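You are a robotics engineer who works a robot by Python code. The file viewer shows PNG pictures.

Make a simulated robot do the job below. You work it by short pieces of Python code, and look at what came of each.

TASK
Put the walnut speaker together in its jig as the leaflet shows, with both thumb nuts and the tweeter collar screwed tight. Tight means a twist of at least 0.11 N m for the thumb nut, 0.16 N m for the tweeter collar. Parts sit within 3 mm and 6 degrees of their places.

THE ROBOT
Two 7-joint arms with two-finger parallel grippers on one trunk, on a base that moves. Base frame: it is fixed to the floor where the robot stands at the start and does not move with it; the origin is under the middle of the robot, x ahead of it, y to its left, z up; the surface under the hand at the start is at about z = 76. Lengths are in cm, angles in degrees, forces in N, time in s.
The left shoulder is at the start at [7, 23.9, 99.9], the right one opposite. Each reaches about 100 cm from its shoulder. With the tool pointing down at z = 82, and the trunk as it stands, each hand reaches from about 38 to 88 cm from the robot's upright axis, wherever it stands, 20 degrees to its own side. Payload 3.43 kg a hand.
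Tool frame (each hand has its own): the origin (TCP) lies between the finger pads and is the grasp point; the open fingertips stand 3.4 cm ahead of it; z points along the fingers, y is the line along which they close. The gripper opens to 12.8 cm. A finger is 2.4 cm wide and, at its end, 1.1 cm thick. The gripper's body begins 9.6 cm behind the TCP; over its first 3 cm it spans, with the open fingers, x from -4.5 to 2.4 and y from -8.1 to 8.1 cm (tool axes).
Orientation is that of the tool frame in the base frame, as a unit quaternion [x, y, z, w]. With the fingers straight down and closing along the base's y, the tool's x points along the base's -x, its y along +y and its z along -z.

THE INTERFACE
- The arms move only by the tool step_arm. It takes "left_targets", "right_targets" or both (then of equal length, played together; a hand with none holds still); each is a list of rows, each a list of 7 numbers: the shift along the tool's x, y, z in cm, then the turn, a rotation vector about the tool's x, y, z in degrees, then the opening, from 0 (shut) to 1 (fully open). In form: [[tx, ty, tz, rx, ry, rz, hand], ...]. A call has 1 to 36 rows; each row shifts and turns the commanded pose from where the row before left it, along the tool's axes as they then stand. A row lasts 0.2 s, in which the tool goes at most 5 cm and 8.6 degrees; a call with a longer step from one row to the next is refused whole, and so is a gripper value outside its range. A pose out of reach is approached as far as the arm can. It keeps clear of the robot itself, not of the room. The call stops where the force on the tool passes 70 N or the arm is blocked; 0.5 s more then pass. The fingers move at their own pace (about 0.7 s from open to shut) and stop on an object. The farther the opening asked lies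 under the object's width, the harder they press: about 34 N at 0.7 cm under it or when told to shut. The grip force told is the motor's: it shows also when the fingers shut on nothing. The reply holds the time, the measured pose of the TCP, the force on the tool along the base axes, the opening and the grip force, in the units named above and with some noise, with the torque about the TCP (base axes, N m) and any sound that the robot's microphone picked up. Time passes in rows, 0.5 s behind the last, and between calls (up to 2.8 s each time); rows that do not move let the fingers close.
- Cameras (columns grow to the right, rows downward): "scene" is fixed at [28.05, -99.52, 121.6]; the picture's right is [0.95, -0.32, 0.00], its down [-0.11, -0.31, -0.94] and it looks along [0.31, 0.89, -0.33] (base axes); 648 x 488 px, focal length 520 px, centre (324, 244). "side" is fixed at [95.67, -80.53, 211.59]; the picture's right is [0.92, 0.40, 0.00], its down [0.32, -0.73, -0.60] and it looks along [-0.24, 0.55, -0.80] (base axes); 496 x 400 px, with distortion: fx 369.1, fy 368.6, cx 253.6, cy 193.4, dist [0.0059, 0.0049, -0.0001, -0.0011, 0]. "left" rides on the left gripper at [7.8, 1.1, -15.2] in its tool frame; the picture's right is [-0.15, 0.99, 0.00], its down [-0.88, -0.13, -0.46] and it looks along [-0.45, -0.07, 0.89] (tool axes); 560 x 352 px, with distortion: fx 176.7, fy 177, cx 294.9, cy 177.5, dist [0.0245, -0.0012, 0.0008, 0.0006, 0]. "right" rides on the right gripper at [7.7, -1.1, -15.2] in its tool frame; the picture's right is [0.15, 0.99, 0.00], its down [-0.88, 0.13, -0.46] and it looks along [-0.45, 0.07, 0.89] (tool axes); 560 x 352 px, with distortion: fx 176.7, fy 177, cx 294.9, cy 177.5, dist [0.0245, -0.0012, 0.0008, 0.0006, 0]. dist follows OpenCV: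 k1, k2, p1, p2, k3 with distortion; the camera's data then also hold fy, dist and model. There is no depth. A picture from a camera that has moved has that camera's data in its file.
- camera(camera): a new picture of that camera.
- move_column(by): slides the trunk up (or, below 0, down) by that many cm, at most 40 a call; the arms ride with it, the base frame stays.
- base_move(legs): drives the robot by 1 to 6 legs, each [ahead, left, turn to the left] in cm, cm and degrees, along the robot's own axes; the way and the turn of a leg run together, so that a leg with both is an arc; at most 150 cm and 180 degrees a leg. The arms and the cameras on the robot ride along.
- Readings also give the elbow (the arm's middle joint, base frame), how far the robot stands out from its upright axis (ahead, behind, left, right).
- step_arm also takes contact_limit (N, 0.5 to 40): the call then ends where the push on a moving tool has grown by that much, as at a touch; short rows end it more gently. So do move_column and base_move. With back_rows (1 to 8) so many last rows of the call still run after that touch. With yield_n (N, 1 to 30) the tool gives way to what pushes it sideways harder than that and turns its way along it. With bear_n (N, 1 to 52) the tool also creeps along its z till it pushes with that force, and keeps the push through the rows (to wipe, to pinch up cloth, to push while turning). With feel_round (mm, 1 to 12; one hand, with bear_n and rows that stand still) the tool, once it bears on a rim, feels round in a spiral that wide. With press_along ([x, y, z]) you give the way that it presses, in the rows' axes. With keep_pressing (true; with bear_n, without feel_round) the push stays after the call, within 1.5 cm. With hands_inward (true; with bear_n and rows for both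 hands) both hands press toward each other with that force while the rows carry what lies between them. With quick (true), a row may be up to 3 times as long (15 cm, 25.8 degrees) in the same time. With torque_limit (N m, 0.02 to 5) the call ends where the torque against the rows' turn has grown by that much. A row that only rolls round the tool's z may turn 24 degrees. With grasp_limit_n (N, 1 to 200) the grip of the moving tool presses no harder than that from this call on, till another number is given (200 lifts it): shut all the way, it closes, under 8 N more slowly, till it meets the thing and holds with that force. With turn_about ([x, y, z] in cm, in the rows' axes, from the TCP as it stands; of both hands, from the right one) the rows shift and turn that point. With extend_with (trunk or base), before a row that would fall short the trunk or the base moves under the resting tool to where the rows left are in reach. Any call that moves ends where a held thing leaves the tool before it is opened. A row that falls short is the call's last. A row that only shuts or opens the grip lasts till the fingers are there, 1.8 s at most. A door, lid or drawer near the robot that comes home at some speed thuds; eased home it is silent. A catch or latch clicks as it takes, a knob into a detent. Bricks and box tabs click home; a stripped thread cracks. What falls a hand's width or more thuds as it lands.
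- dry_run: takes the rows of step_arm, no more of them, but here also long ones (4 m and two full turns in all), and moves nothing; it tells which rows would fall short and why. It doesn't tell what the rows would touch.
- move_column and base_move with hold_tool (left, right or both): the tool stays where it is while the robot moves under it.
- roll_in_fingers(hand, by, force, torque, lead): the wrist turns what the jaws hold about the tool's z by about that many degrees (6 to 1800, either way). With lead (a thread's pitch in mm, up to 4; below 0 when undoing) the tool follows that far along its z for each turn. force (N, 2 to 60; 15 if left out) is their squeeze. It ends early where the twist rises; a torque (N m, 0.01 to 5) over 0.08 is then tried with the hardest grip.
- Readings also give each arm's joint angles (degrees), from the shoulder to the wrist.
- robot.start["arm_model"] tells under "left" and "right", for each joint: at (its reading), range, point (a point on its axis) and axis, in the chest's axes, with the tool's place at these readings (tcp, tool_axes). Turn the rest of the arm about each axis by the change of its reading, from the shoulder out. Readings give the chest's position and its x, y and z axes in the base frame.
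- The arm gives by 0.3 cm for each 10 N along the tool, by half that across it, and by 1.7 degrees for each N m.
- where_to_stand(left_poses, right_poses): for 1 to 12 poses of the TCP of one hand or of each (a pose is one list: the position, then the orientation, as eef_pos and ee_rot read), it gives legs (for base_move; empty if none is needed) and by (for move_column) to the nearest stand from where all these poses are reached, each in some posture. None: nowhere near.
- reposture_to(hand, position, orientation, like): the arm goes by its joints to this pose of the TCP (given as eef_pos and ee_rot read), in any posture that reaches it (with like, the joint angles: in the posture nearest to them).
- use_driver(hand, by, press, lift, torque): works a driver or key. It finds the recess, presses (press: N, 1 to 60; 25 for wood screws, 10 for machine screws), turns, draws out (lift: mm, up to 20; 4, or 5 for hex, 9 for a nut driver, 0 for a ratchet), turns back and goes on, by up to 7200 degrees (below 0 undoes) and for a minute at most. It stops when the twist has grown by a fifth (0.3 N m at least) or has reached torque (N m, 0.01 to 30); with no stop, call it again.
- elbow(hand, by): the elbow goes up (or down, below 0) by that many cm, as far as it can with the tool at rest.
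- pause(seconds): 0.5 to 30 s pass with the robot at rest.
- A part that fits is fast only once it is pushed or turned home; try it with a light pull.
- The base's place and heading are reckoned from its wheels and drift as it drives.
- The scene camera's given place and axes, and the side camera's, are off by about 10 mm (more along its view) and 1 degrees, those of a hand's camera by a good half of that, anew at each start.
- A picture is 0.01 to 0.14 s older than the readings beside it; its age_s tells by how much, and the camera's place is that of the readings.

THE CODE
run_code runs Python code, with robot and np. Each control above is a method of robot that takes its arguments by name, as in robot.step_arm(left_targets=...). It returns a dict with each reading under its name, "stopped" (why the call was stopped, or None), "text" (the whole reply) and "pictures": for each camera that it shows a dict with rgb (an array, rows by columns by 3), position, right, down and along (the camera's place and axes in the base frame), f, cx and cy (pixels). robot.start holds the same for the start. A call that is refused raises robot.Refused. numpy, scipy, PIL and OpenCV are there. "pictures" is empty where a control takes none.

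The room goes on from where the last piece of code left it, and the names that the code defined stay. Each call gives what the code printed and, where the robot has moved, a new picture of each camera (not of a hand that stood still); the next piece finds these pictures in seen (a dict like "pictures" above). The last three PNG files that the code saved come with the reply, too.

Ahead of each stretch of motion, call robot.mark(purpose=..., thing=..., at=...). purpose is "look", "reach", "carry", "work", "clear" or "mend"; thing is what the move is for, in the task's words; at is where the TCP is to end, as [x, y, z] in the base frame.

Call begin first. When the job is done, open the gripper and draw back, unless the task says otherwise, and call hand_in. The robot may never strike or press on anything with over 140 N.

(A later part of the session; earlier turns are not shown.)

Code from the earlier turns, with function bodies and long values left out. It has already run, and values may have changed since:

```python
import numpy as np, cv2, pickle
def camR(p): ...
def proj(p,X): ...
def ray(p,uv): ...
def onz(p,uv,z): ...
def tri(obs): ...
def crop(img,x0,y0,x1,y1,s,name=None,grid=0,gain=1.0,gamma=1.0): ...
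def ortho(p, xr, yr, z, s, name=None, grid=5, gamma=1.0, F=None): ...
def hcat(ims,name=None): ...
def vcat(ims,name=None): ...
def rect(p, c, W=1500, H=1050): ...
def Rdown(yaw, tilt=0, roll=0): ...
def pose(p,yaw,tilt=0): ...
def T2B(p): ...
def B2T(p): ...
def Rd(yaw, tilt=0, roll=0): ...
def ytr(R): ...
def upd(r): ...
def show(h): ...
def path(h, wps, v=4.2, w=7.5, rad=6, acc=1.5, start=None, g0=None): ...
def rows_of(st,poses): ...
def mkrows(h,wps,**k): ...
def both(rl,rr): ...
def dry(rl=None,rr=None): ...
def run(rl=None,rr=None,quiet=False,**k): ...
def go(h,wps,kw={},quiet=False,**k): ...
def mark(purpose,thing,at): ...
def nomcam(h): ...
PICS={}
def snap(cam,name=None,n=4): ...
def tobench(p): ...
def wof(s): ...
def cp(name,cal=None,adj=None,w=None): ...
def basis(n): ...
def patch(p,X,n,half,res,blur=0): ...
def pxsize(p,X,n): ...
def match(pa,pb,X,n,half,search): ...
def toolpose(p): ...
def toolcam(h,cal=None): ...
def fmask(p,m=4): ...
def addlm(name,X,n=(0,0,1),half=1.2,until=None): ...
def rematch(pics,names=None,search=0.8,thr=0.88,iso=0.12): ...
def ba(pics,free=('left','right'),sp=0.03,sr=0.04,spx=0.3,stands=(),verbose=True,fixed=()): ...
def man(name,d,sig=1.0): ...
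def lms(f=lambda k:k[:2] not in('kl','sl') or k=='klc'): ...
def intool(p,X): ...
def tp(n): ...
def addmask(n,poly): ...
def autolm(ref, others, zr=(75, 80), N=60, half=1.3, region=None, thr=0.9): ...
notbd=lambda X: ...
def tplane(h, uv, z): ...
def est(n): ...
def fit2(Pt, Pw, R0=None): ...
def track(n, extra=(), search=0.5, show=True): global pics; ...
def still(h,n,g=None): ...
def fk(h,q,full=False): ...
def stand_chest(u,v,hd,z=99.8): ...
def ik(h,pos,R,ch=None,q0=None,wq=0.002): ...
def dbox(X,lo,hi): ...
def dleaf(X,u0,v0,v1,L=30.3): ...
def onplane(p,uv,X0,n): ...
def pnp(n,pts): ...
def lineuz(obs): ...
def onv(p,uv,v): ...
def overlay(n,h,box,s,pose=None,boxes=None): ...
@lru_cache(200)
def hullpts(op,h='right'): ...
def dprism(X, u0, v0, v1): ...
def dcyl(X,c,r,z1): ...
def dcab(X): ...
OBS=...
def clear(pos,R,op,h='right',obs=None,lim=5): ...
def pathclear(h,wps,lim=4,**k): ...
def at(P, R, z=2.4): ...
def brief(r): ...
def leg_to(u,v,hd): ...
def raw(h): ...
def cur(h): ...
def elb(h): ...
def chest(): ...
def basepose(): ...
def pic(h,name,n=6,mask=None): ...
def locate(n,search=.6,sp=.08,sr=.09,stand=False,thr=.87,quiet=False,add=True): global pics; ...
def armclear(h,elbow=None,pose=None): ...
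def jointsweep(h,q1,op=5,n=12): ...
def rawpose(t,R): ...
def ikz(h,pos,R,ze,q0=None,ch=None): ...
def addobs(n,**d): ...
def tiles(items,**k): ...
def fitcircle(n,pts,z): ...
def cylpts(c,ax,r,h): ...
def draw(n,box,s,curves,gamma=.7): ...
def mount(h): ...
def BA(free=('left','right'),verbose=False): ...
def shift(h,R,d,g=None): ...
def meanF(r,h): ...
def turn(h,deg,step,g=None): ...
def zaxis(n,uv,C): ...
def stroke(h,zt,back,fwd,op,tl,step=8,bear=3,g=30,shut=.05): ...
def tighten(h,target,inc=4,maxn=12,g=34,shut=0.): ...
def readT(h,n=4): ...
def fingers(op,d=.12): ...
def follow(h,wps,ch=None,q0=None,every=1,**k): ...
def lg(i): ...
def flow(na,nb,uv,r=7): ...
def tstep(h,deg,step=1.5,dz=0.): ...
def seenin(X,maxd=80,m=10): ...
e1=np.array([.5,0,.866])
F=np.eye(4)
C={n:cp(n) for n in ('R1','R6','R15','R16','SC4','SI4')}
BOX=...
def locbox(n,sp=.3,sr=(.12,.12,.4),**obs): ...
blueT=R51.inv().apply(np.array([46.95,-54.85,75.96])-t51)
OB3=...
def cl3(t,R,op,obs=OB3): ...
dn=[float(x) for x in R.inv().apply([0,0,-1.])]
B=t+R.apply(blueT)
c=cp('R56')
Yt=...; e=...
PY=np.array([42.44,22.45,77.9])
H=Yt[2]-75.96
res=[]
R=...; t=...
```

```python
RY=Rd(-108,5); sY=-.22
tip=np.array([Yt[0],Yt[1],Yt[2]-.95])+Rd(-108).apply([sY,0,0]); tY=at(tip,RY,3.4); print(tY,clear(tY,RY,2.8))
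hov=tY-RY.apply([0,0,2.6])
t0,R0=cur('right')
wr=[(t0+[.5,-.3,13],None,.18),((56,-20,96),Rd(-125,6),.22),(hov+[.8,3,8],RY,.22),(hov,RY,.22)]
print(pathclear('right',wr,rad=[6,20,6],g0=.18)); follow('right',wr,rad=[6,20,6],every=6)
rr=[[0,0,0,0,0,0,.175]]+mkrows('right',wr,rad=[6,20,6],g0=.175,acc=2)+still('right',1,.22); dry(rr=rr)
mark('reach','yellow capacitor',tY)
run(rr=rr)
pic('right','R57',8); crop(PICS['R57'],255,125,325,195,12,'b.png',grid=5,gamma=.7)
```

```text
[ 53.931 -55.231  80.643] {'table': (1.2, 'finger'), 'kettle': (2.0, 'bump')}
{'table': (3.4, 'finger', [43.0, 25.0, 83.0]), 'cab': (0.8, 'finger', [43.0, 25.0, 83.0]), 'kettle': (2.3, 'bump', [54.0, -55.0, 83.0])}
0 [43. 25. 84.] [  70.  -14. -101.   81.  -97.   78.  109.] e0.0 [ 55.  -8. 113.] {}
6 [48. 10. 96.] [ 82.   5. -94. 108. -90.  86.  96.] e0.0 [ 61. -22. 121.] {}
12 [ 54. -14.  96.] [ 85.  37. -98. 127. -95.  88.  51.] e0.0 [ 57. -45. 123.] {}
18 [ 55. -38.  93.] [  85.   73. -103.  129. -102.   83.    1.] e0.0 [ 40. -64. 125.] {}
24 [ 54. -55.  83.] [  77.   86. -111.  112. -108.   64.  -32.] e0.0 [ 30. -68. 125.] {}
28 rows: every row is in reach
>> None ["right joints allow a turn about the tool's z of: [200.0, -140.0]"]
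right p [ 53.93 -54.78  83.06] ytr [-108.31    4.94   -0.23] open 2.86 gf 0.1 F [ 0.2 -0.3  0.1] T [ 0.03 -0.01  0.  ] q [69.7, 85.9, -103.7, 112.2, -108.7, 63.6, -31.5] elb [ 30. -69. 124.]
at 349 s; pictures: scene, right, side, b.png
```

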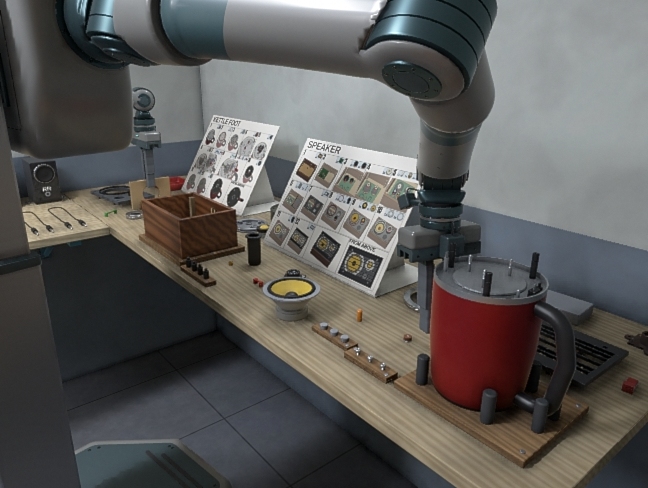

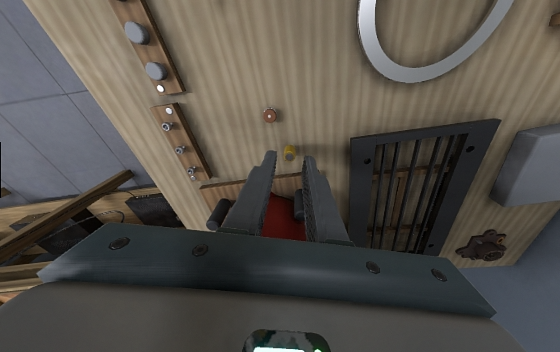

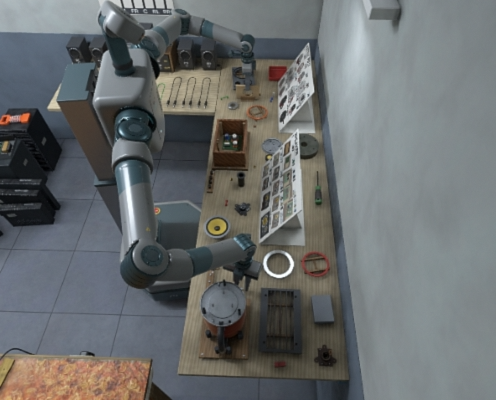

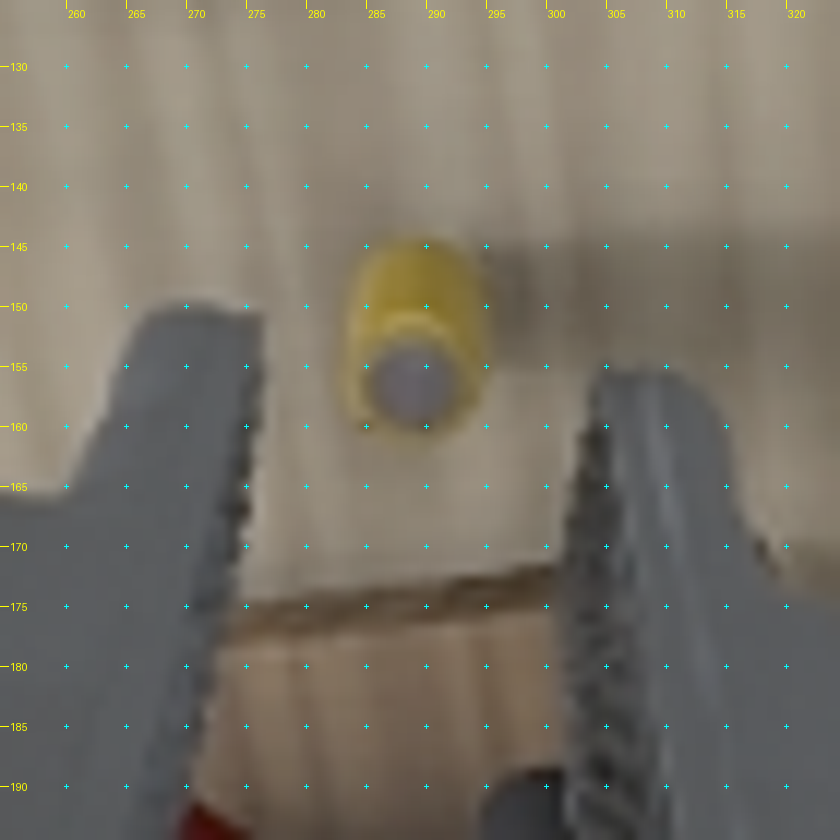

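```python
t,R=est('R57'); top=onz(cp('R57'),(288.8,156.4),Yt[2]); print(top,t)
tip=np.array([top[0],top[1],Yt[2]-.95])+Rd(-108).apply([sY,0,0]); tY=at(tip,R,3.4); d=R.inv().apply(tY-t); print(d)
rr=[[float(d[0]),float(d[1]),.8,0,0,0,.21],[0,0,float(d[2]-1.3),0,0,0,.2],[0,0,.5,0,0,0,.18]]+still('right',1,.18)+[[0,0,0,0,0,0,.03]]+still('right',1,.03)
run(rr=rr,grasp_limit_n=30)
pic('right','R58',8); crop(PICS['R58'],265,140,315,190,16,'b.png',grid=5,gamma=.7)
```

```text
[ 53.754 -55.222  78.206] [ 53.945 -54.986  83.178]
[ 0.017 -0.086  2.544]
>> None ["right joints allow a turn about the tool's z of: [200.0, -140.0]"]
right p [ 53.82 -55.1   80.51] ytr [-107.92    4.95    0.08] open 1.25 gf 25.1 F [0.4 0.1 0.2] T [-0.02 -0.01  0.01] q [66.9, 84.2, -104.7, 110.1, -110.7, 60.1, -30.6] elb [ 31. -68. 124.]
at 351 s; pictures: scene, right, side, b.png
```

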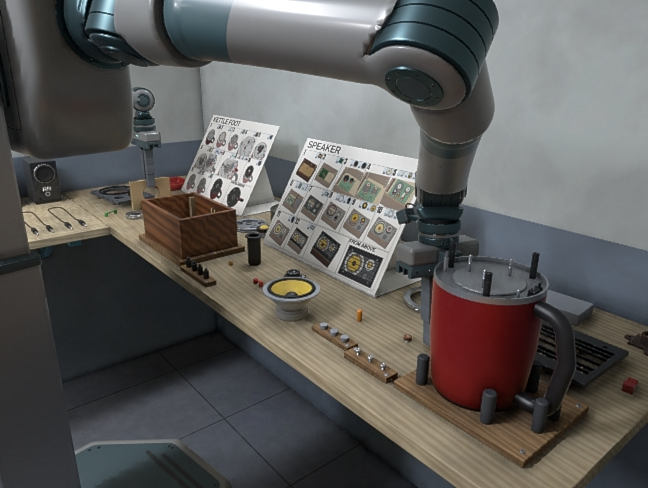

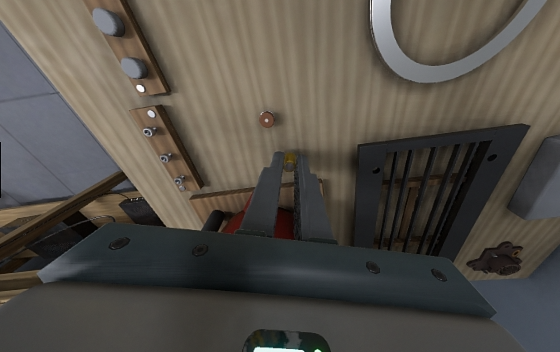

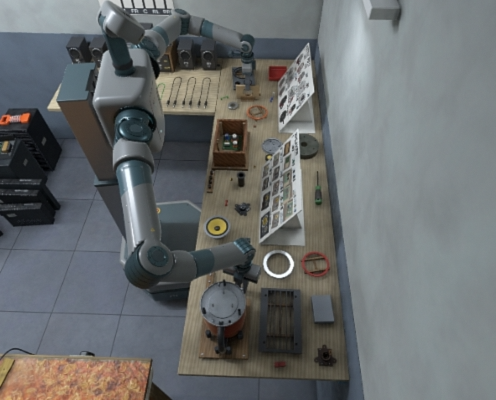

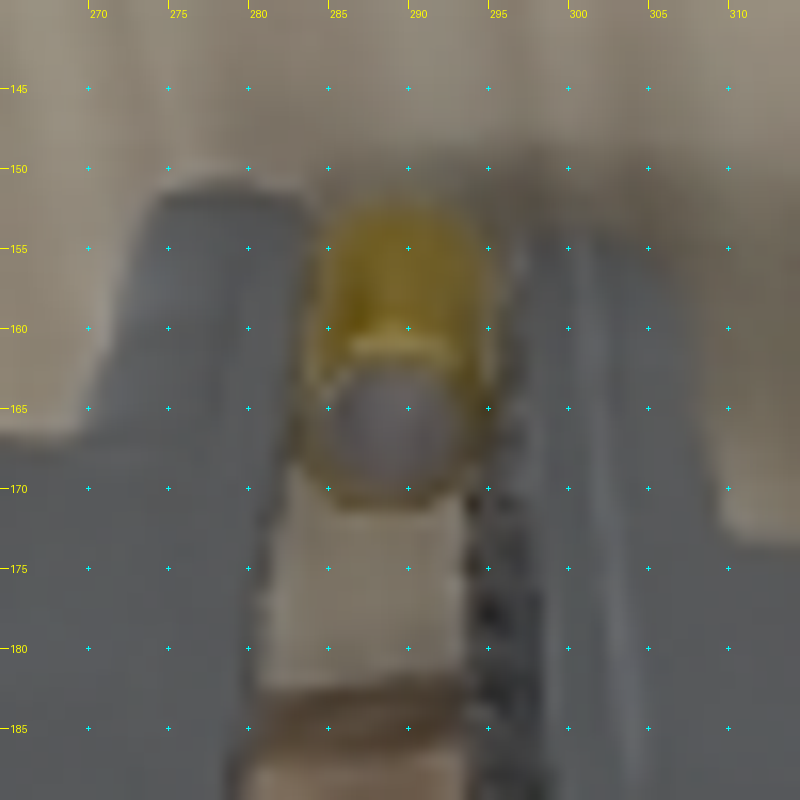

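```python
t,R=est('R58'); top=onz(cp('R58'),(289,166.1),Yt[2]); yelT=R.inv().apply(top-[0,0,H]-t); yelAx=R.inv().apply([0,0,1.]); print(t,top,yelT,yelAx)
print('base edge',R.inv().apply(onz(cp('R58'),(289.6,151.7),75.96)-t))
for yaw in(-70,-74,-78,-82):
    Ri=Rd(yaw,4.95); ti=PY-Ri.apply(yelT); print(yaw,{k:v for k,v in cl3(ti,Ri,1.75).items() if v<.8},{k:v for k,v in cl3(ti,Ri,1.4).items() if v<.8})
RYi=Rd(-76,4.95); tYi=PY+[.15,0,0]-RYi.apply(yelT); hov=tYi+[0,0,2.3]
t0,R0=cur('right')
wr=[(t0+[.8,3,9],None,None),((56,-20,96),Rd(-95,5),None),((hov[0]+.3,hov[1]-1,96),RYi,None),(hov,RYi,None)]
print(pathclear('right',wr,rad=[5,20,6]))
rr=mkrows('right',wr,rad=[5,20,6],acc=2)+still('right',1); dry(rr=rr)
mark('carry','yellow capacitor',tYi)
run(rr=rr)
pic('right','R59',8); c=cp('R59')
tiles([('R59',proj(c,BOX[k]+[.15,.02,0])) for k in ['pNR','pFR','NL','NR','boxFL','boxFLi','boxNL','boxNLi']]+[('R59',proj(c,[42.6,24.88,80.78])),('R59',np.array([289,166.1]))],s=11,r=12,per=5,name='a.png')
crop(PICS['R59'],250,120,340,200,11,'b.png',grid=5,gamma=.7)
```

```text
[ 53.838 -55.222  80.659] [ 53.795 -55.439  78.206] [0.21  0.009 4.7  ] [-0.091  0.004 -0.996]
base edge [ 0.854 -0.084  4.641]
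-70 {'walls': 0.73, 'lcoil': 0.23, 'res': 0.33, 'sock': 0.56, 'blue': 0.09} {'lcoil': 0.4, 'res': 0.33, 'sock': 0.56, 'blue': 0.09}
-74 {'lcoil': 0.18, 'res': 0.42, 'sock': 0.56, 'blue': 0.16} {'lcoil': 0.36, 'res': 0.42, 'sock': 0.56, 'blue': 0.14}
-78 {'lcoil': 0.12, 'res': 0.51, 'sock': 0.56, 'blue': 0.23} {'lcoil': 0.29, 'res': 0.5, 'sock': 0.56, 'blue': 0.19}
-82 {'lcoil': 0.04, 'res': 0.58, 'sock': 0.56, 'blue': 0.32} {'lcoil': 0.22, 'res': 0.58, 'sock': 0.56, 'blue': 0.26}
{'table': (1.7, 'finger', [54.0, -55.0, 81.0]), 'kettle': (2.3, 'bump', [54.0, -55.0, 81.0]), 'cab': (1.6, 'finger', [43.0, 23.0, 85.0])}
26 rows: every row is in reach
>> None ["right joints allow a turn about the tool's z of: [170.0, -180.0]"]
right p [42.55 22.67 85.14] ytr [-76.01   4.57  -0.11] open 1.25 gf 24.9 F [ 0.  -0.2  0. ] T [ 0.    0.   -0.03] q [71.8, -16.4, -102.7, 89.4, -106.6, 87.1, 12.9] elb [ 54.  -7. 114.]
at 357 s; pictures: scene, right, side, a.png, b.png
```

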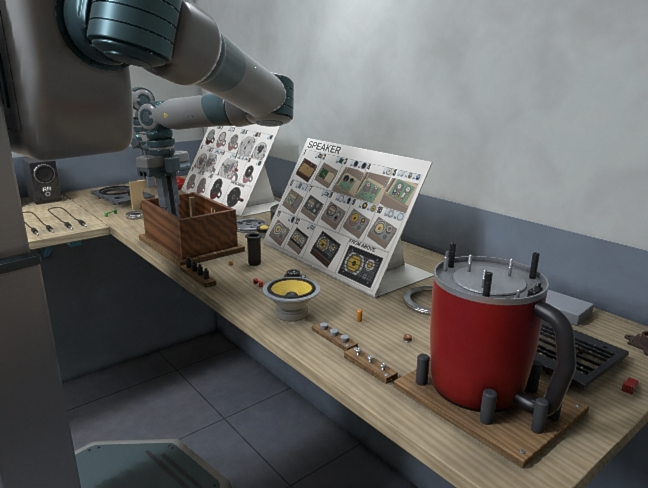

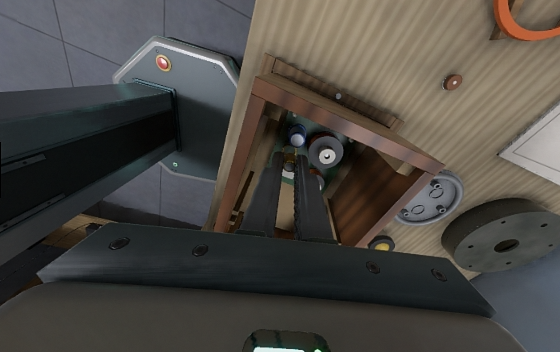

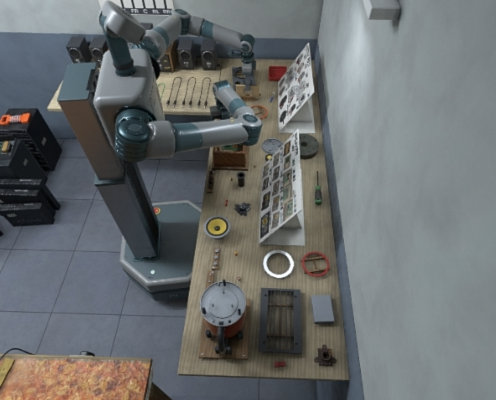

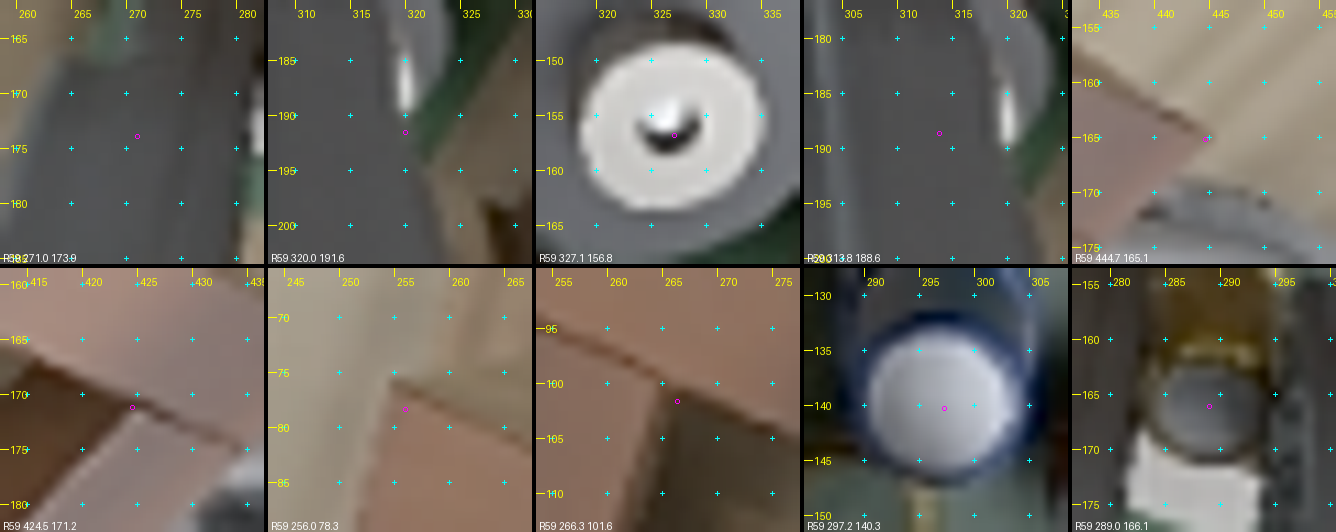

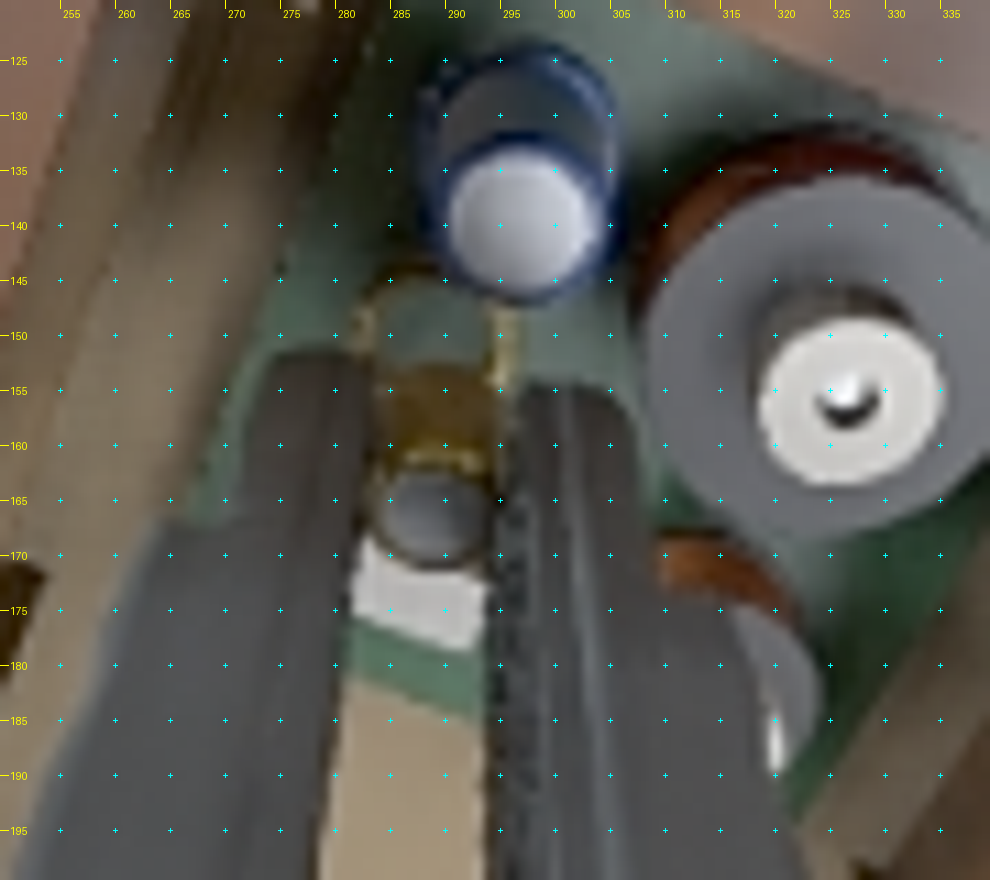

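```python
BOX['BT']=np.array([42.45,24.87,80.78]); yelT[0]=.2
t,R=locbox('R59',NL=(326.6,155.9),boxFL=(444.9,164.6),boxFLi=(424.7,170.9),boxNL=(254.5,75.5),boxNLi=(265,99.6),BT=(296.8,139.7))
B=t+R.apply(yelT); d=np.r_[PY[:2]-B[:2],78.85-B[2]]; print(B,d)
r=run(rr=[shift('right',R,d*[1,1,.15])]+still('right',1)+[shift('right',R,d*[0,0,.85/4])]*4+still('right',1),contact_limit=3)
pic('right','R60',8); c=cp('R60')
tiles([('R60',proj(c,BOX[k]+[.15,.02,0])) for k in ['NL','BT','boxFL','boxFLi','boxNL','boxNLi']],s=11,r=12,per=6,name='a.png')
crop(PICS['R60'],260,125,330,190,12,'b.png',grid=5,gamma=.7)
```

```text
R59 adj [-0.05 -0.12 -0.09 -0.    0.02  0.21] res {'NL': [-0.0, 0.3], 'boxFL': [0.1, 0.1], 'boxFLi': [-0.0, -0.2], 'boxNL': [0.0, 0.2], 'boxNLi': [0.0, -0.1], 'BT': [-0.2, -0.4]} tool [42.539 22.669 85.141] [-75.822   4.7    -0.111]
[42.585 22.489 80.441] [-0.145 -0.039 -1.591]
>> None ["right joints allow a turn about the tool's z of: [170.0, -180.0]"]
right p [42.52 22.74 83.43] ytr [-76.02   4.62   0.04] open 1.25 gf 24.8 F [-0.4 -0.1  0. ] T [ 0.03  0.01 -0.01] q [70.6, -16.4, -104.0, 88.3, -107.7, 86.0, 12.5] elb [ 54.  -7. 113.]
at 359 s; pictures: scene, right, side, a.png, b.png
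```

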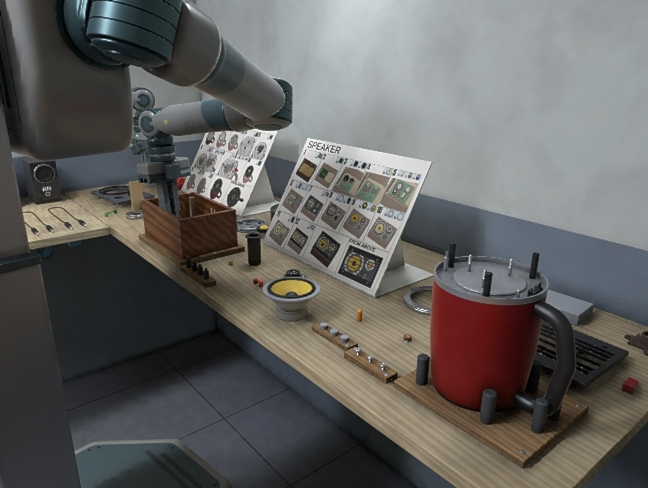

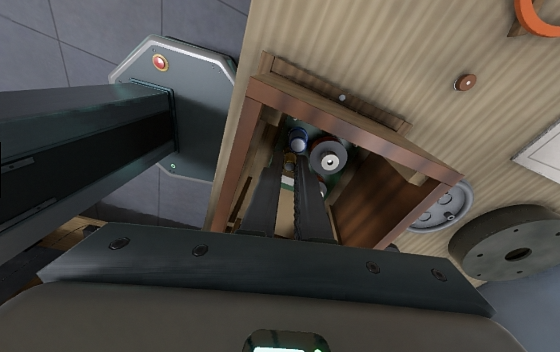

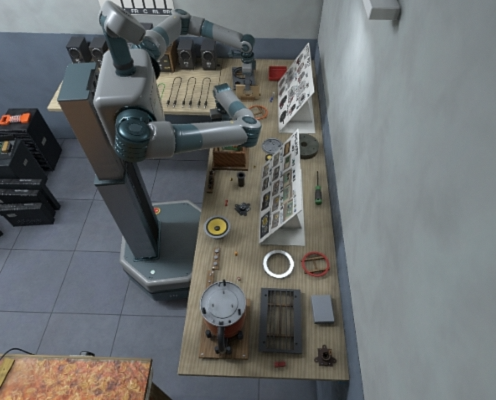

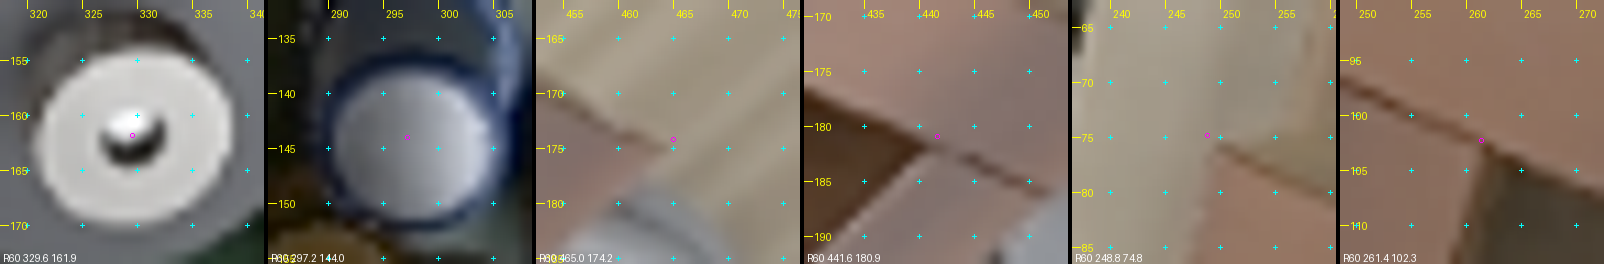

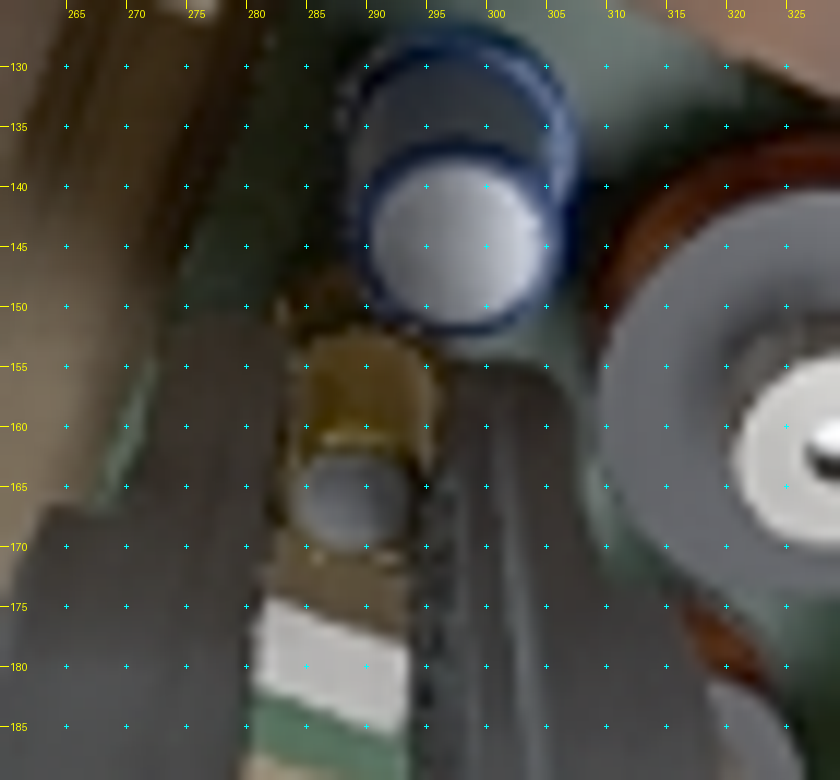

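```python
t,R=locbox('R60',NL=(329.6,161.8),BT=(297.5,144.4),boxFL=(464.3,175.2),boxFLi=(441.1,181.8),boxNL=(249.2,75.2),boxNLi=(261.6,102.7))
B=t+R.apply(yelT); d=np.r_[PY[:2]-B[:2],-.15]; print(B,d)
if np.linalg.norm(d[:2])<.05: d[:2]=0
dn=[float(x) for x in R.inv().apply([0,0,-1.])]
mark('work','yellow capacitor',tYi)
r=run(rr=[shift('right',R,d*[.8,.8,1])]+still('right',6),bear_n=7,press_along=dn)
if 'snap' not in r['text']:
    r=run(rr=still('right',4),bear_n=9,press_along=dn,feel_round=2)
pic('right','R61',8); c=cp('R61')
crop(PICS['R61'],250,115,345,200,10,'b.png',grid=5,gamma=.7)
```

```text
R60 adj [-0.17  0.01  0.01 -0.04  0.03  0.21] res {'NL': [-0.1, 0.4], 'BT': [-0.3, -0.1], 'boxFL': [0.1, -0.1], 'boxFLi': [-0.0, -0.1], 'boxNL': [0.0, 0.1], 'boxNLi': [0.1, -0.0]} tool [42.508 22.572 83.476] [-75.795   4.764   0.014]
[42.564 22.389 78.776] [-0.124  0.061 -0.15 ]
>> None ["right joints allow a turn about the tool's z of: [170.0, -180.0]", 'heard: snap']
right p [42.52 22.68 82.35] ytr [-76.11   4.92  -0.05] open 1.25 gf 25.5 F [ 1.2 -3.6  7.9] T [-0.15  0.01  0.03] q [69.7, -16.7, -104.9, 87.1, -108.3, 85.5, 12.0] elb [ 53.  -7. 113.]
at 361 s; pictures: scene, right, side, b.png
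```

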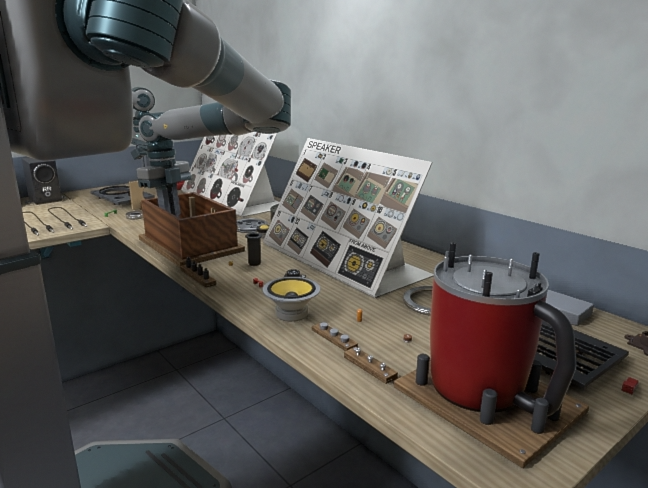

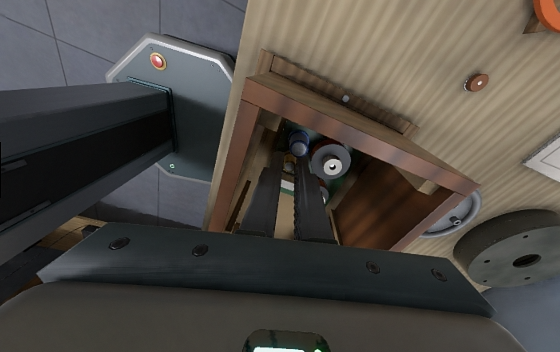

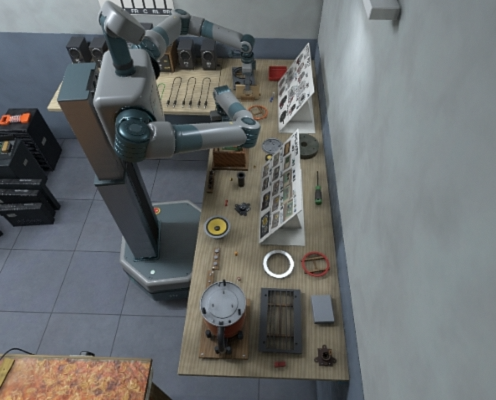

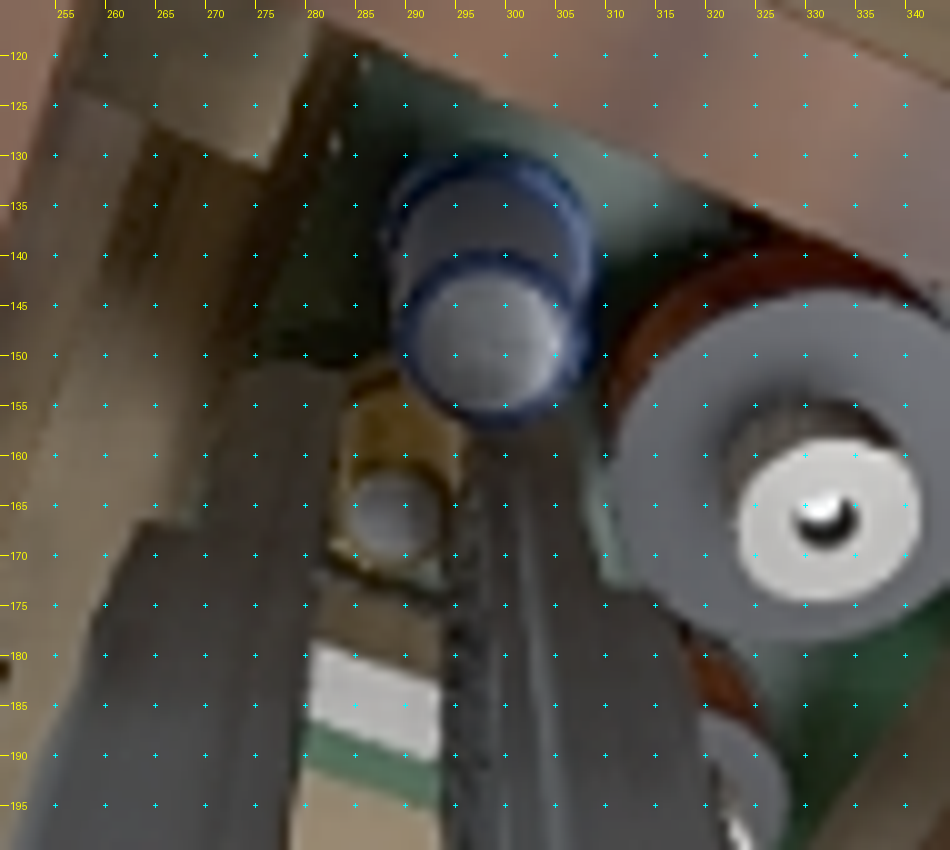

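```python
def leafview(s0,s1,v0,v1,res=50,k=3,name='b.png',names=None):
    X5=F[:3,3]+(s0+s1)/2*e1+[0,(v0+v1)/2,0]; v=seenin(X5,70); print(v)
    return hcat([ortho(cp(n),(s0,s1),(v0,v1),0,res,grid=0,F=F) for n in (names or [n for d,n in v[:k]])],name)
leafview(8.5,19,-10.5,7,res=40,k=2,name='a.png')
X=np.array([82.5,-62,77.5]); v=seenin(X,200,5); print(v)
tiles([(n,proj(cp(n),X)) for n in('R50','R51','R57','R1','SC4','SI4')],s=5,r=55,per=3,name='b.png',gamma=.8)
```

```text
[(22, 'R33'), (22, 'R34'), (37, 'R31'), (42, 'R1'), (42, 'R2'), (42, 'RI0'), (56, 'L2')]
[(36, 'R57'), (44, 'R51'), (46, 'R50'), (60, 'R2'), (75, 'R6'), (103, 'L10'), (111, 'SC0'), (111, 'SC5'), (112, 'SC1'), (112, 'SC2'), (112, 'SC3'), (112, 'SC4'), (144, 'SI0'), (144, 'SI5'), (147, 'SI1'), (147, 'SI2'), (147, 'SI4')]
at 361 s; pictures: a.png, b.png
```

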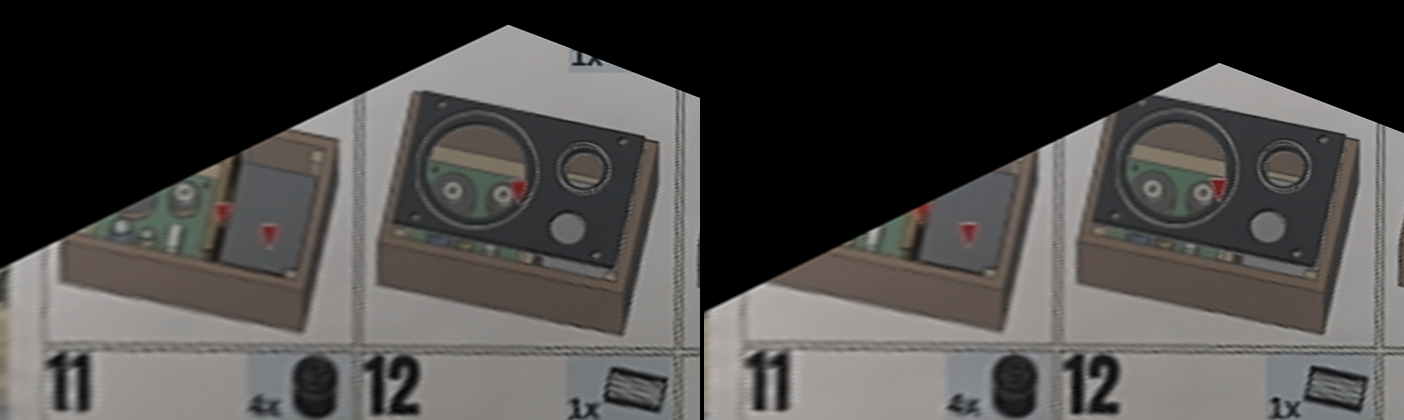

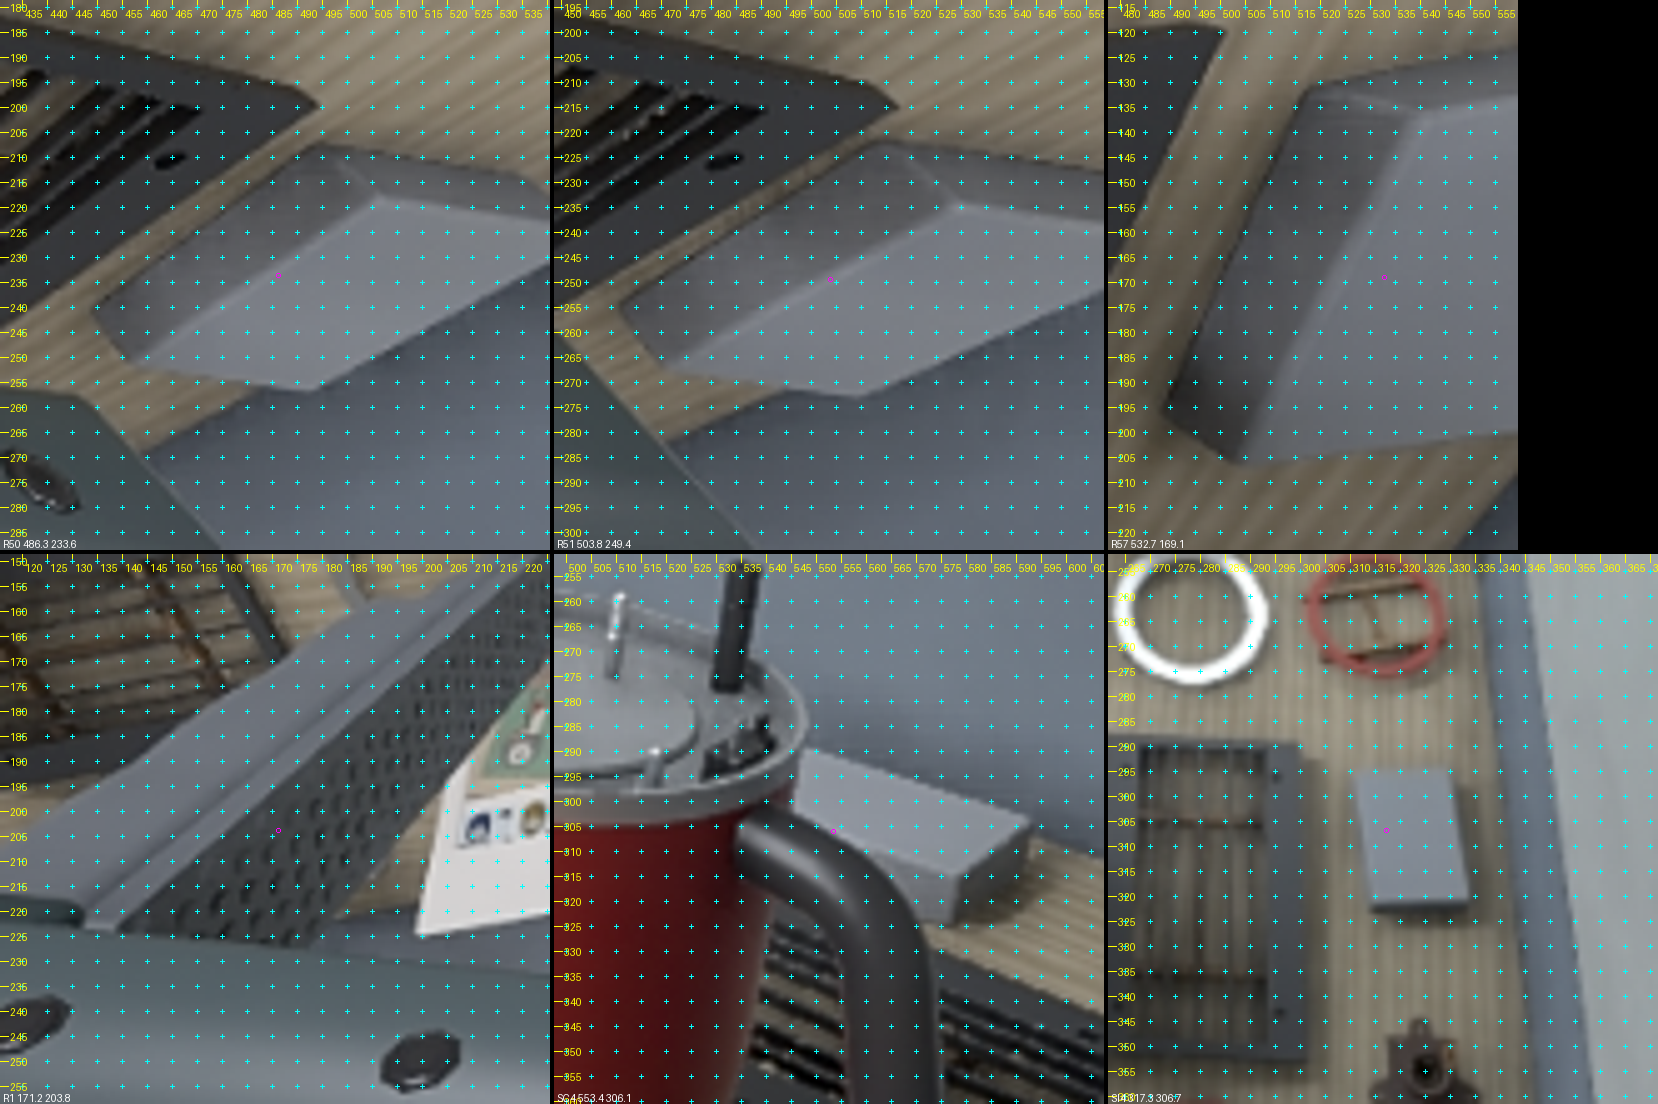

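```python
for nm,ob in {'NL top':[('R50',(506,217.5)),('R51',(529,233.8)),('R57',(538.5,136)),('SI4',(310.8,295))],'NR top':[('R50',(457.5,251.3)),('R51',(470.5,267.3)),('R57',(505,206.5)),('SC4',(578,314.3)),('SI4',(314,321.3))],'FR top':[('R50',(492,256.7)),('R51',(509.5,273)),('SC4',(593,303.8)),('SI4',(333.7,320.5))]}.items():
    print(nm,*tri([(cp(n),u) for n,u in ob]))
print('bottom',onz(cp('R57'),[(518,130.7),(488,196)],75.96),onz(cp('R50'),[(494,207),(448.3,240.5)],75.96))
print('side',onz(cp('SI4'),[(310.8,295),(330,294.5),(333.7,320.5),(314,321.3)],78.4))
leafview(10,19,-2,7,res=60,names=['R1','R2','R31'],name='a.png')
crop(PICS['R33'],345,0,450,70,12,'b.png')
```

```text
NL top [ 80.451 -57.422  77.997] [array([-1.2, -0.3]), array([-2.2, -0.3]), array([0.2, 0.9]), array([ 0.4, -0.7])]
NR top [ 81.073 -67.322  78.142] [array([-1.2,  0.1]), array([-0.9,  0. ]), array([-0.5,  0.5]), array([-0.2,  0.6]), array([ 0.7, -0.9])]
FR top [ 88.133 -67.     78.144] [array([-0.3,  0. ]), array([-1.5, -0.1]), array([-0.1,  0.1]), array([ 0.3, -0.5])]
bottom [[ 80.425 -57.363  75.96 ]
 [ 80.852 -67.12   75.96 ]] [[ 80.614 -57.406  75.96 ]
 [ 81.045 -67.296  75.96 ]]
side [[ 80.232 -57.871  78.4  ]
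 [ 87.544 -57.475  78.4  ]
 [ 87.937 -67.261  78.4  ]
 [ 80.742 -67.745  78.4  ]]
[(33, 'R31'), (40, 'R6'), (43, 'R1'), (43, 'R2'), (43, 'RI0')]
at 361 s; pictures: a.png, b.png
```

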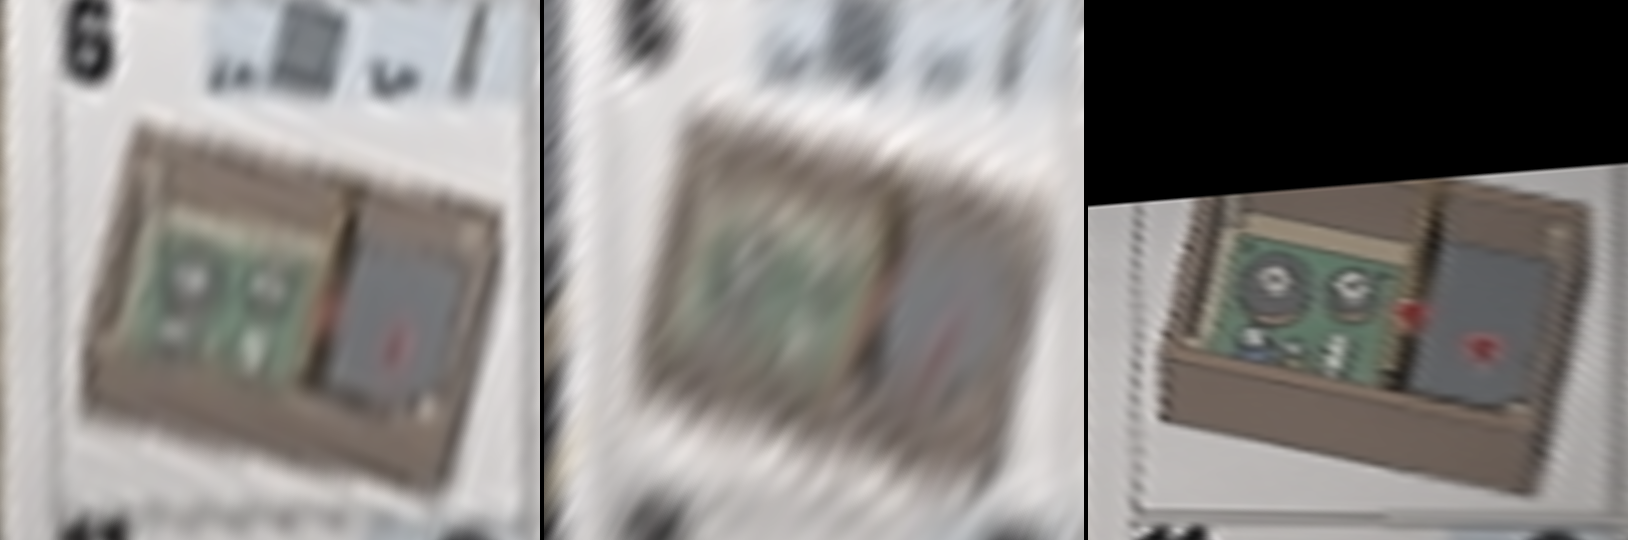

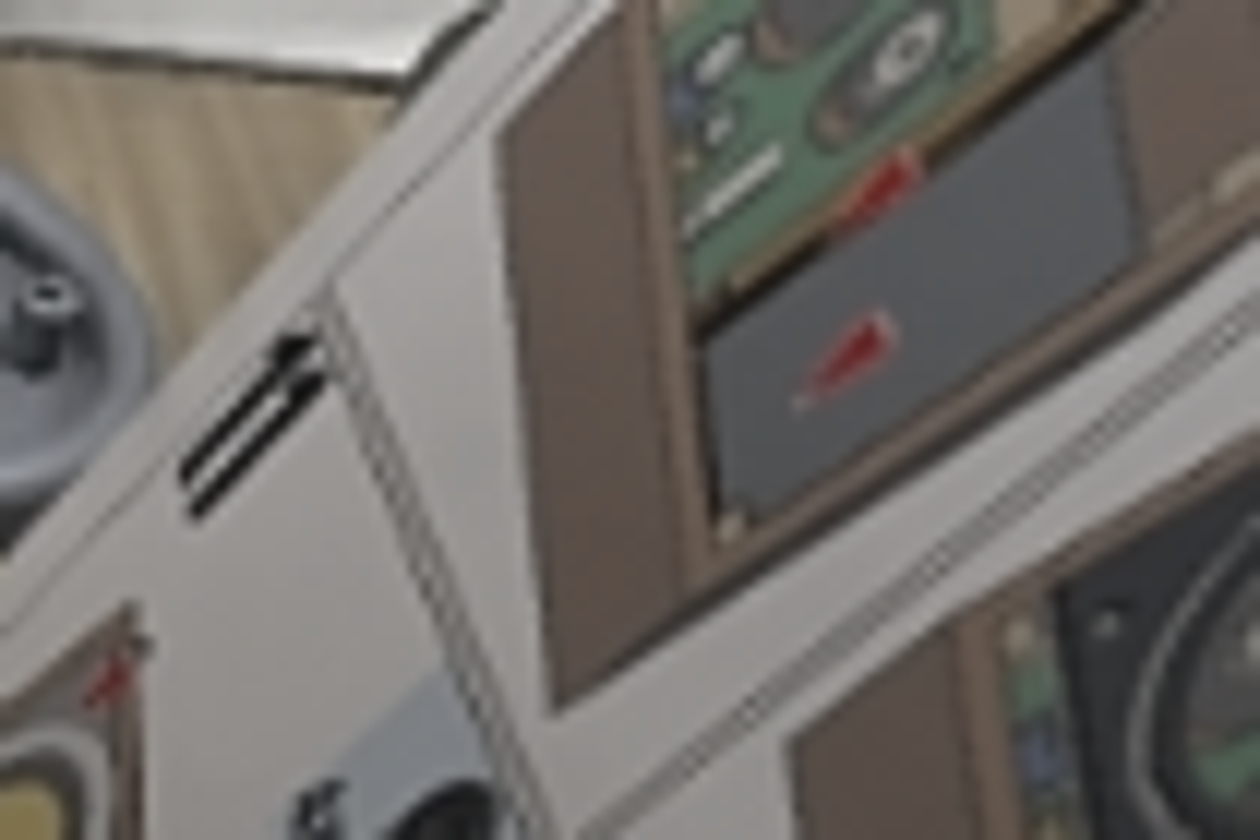

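```python
print('wall foot',onz(cp('R50'),[(458,269),(480,257.5)],75.96).round(2),onz(cp('R51'),[(471,282),(493,272.3)],75.96).round(2))
print('body corners',tplane('right',[(37,274),(497,313),(108,223),(447,256)],-9.6).round(2))
OBS['wall']=lambda X:92.0-X[:,0]
OBS['grille']=lambda X:dbox(X,(61.5,-79,75),(76,-56,78.5))
PAD=np.array([84.25,-62.25,78.1]); 
for tl_,rl_ in((20,4),(20,-4),(15,4),(15,-4)):
    RD=Rd(-87.3,tl_,rl_); tD=at(PAD+[0,-.6,-.95],RD,3.4); q,e,el=ik('right',tD,RD,q0=[70,40,-100,40,-100,60,-30]); print(tl_,rl_,tD.round(1),clear(tD,RD,9),q.round(),round(e,2),el.round(),armclear('right',el,(tD,RD)))
```

```text
wall foot [[ 91.32 -76.42  75.96]
 [ 91.44 -70.77  75.96]] [[ 91.49 -76.02  75.96]
 [ 91.62 -71.02  75.96]]
body corners [[ -1.28 -10.22  -9.6 ]
 [ -1.28  11.17  -9.6 ]
 [  1.98  -6.61  -9.6 ]
 [  2.15   6.64  -9.6 ]]
20 4 [ 84.  -61.7  80.3] {'wall': (1.5, 'body'), 'table': (0.4, 'finger'), 'grille': (1.9, 'finger')} [  73.   49. -105.   46. -102.   61.  -78.] 0.0 [ 52. -53. 118.] {'wall': 6.4}
20 -4 [ 84.4 -61.7  80.3] {'wall': (-0.6, 'body'), 'table': (0.4, 'finger'), 'grille': (2.6, 'finger')} [  71.   39. -101.   24.  -97.   69.  -91.] 0.0 [ 55. -46. 115.] {'wall': 2.6}
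15 4 [ 84.  -62.   80.4] {'wall': (1.4, 'body'), 'table': (0.5, 'finger'), 'grille': (2.0, 'finger')} [  71.   49. -100.   43.  -97.   61.  -85.] 0.0 [ 51. -53. 117.] {'wall': 6.3}
15 -4 [ 84.4 -62.   80.4] {'wall': (-0.6, 'body'), 'table': (0.5, 'finger'), 'grille': (2.6, 'finger')} [  69.   34.  -95.   11.  -93.   70. -103.] 0.06 [ 56. -43. 114.] {'wall': 2.5}
at 361 s; pictures: none, as the robot has not moved
```

```python
OBS['wall']=lambda X:91.5-X[:,0]
RD=Rd(-87.3,15,5); tD=at(PAD+[0,-.6,-.95],RD,3.4); hov=tD-RD.apply([0,0,3.2])+[-.3,0,0]
t0,R0=cur('right')
wr=[(t0+[0,-.1,3],None,.125),(t0+[0,-.3,13],None,.2),((56,-30,96),Rd(-85,10,3),.5),((77,-56,93),RD,.7),(hov,RD,.7)]
print(pathclear('right',wr,rad=[1,6,22,8],g0=.125)); follow('right',wr,rad=[1,6,22,8],every=3)
rr=[shift('right',R0,[0,-.05,.22]),[0,0,0,0,0,0,.125]]+mkrows('right',wr,rad=[1,6,22,8],g0=.125,acc=2)+still('right',1,.7)
# open in one step only once the fingers are clear of the parts
for i,x in enumerate(rr):
    if i>=2: rr[i]=x[:6]+[.125 if i<7 else .7]
dry(rr=rr); print(np.round(rr[:8],2))
```

```text
{'table': (3.5, 'finger', [83.0, -61.0, 84.0]), 'cab': (1.0, 'finger', [43.0, 23.0, 83.0]), 'leafS': (1.8, 'finger', [62.0, -37.0, 95.0]), 'wall': (1.8, 'body', [83.0, -61.0, 84.0]), 'grille': (2.2, 'finger', [83.0, -61.0, 84.0])}
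0 [43. 23. 84.] [  71.  -17. -104.   87. -107.   86.   12.] e0.0 [ 54.  -7. 113.] {}
3 [43. 20. 95.] [ 79. -13. -95.  99. -99.  94.  17.] e0.0 [ 57.  -9. 120.] {}
6 [46.  8. 96.] [ 81.   3. -95. 116. -99.  95.  21.] e0.0 [ 61. -20. 120.] {}
9 [49. -4. 96.] [  82.   20.  -97.  128. -101.   95.   18.] e0.0 [ 61. -32. 121.] {}
12 [ 53. -16.  96.] [  84.   38.  -99.  135. -103.   94.    8.] e0.0 [ 57. -46. 123.] {}
15 [ 57. -28.  96.] [  85.   56. -100.  132. -106.   91.   -9.] e0.0 [ 50. -56. 125.] {}
18 [ 63. -38.  95.] [  86.   66. -102.  121. -108.   86.  -30.] e0.0 [ 44. -62. 125.] {}
21 [ 71. -48.  94.] [  86.   68. -102.  103. -108.   81.  -48.] e0.0 [ 43. -63. 126.] {}
24 [ 78. -57.  91.] [  83.   64. -102.   79. -106.   73.  -65.] e0.0 [ 45. -61. 124.] {}
27 [ 83. -61.  84.] [  75.   54. -101.   53. -100.   63.  -79.] e0.0 [ 50. -56. 119.] {'wall': 6.8}
32 rows: every row is in reach
[[-0.07 -0.01 -0.22  0.    0.    0.    0.03]
 [ 0.    0.    0.    0.    0.    0.    0.12]
 [-0.12 -0.01 -1.01  0.    0.    0.    0.12]
 [-0.35 -0.02 -3.03  0.    0.    0.    0.12]
 [-0.43 -0.02 -4.05  0.    0.    0.    0.12]
 [-1.86 -0.01 -3.48  0.    0.    0.    0.12]
 [-3.89  0.03 -0.95 -0.18 -0.51  0.84  0.12]
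 [-4.05  0.1   0.32 -0.14 -0.4   0.66  0.7 ]]
at 361 s; pictures: scene, side
```

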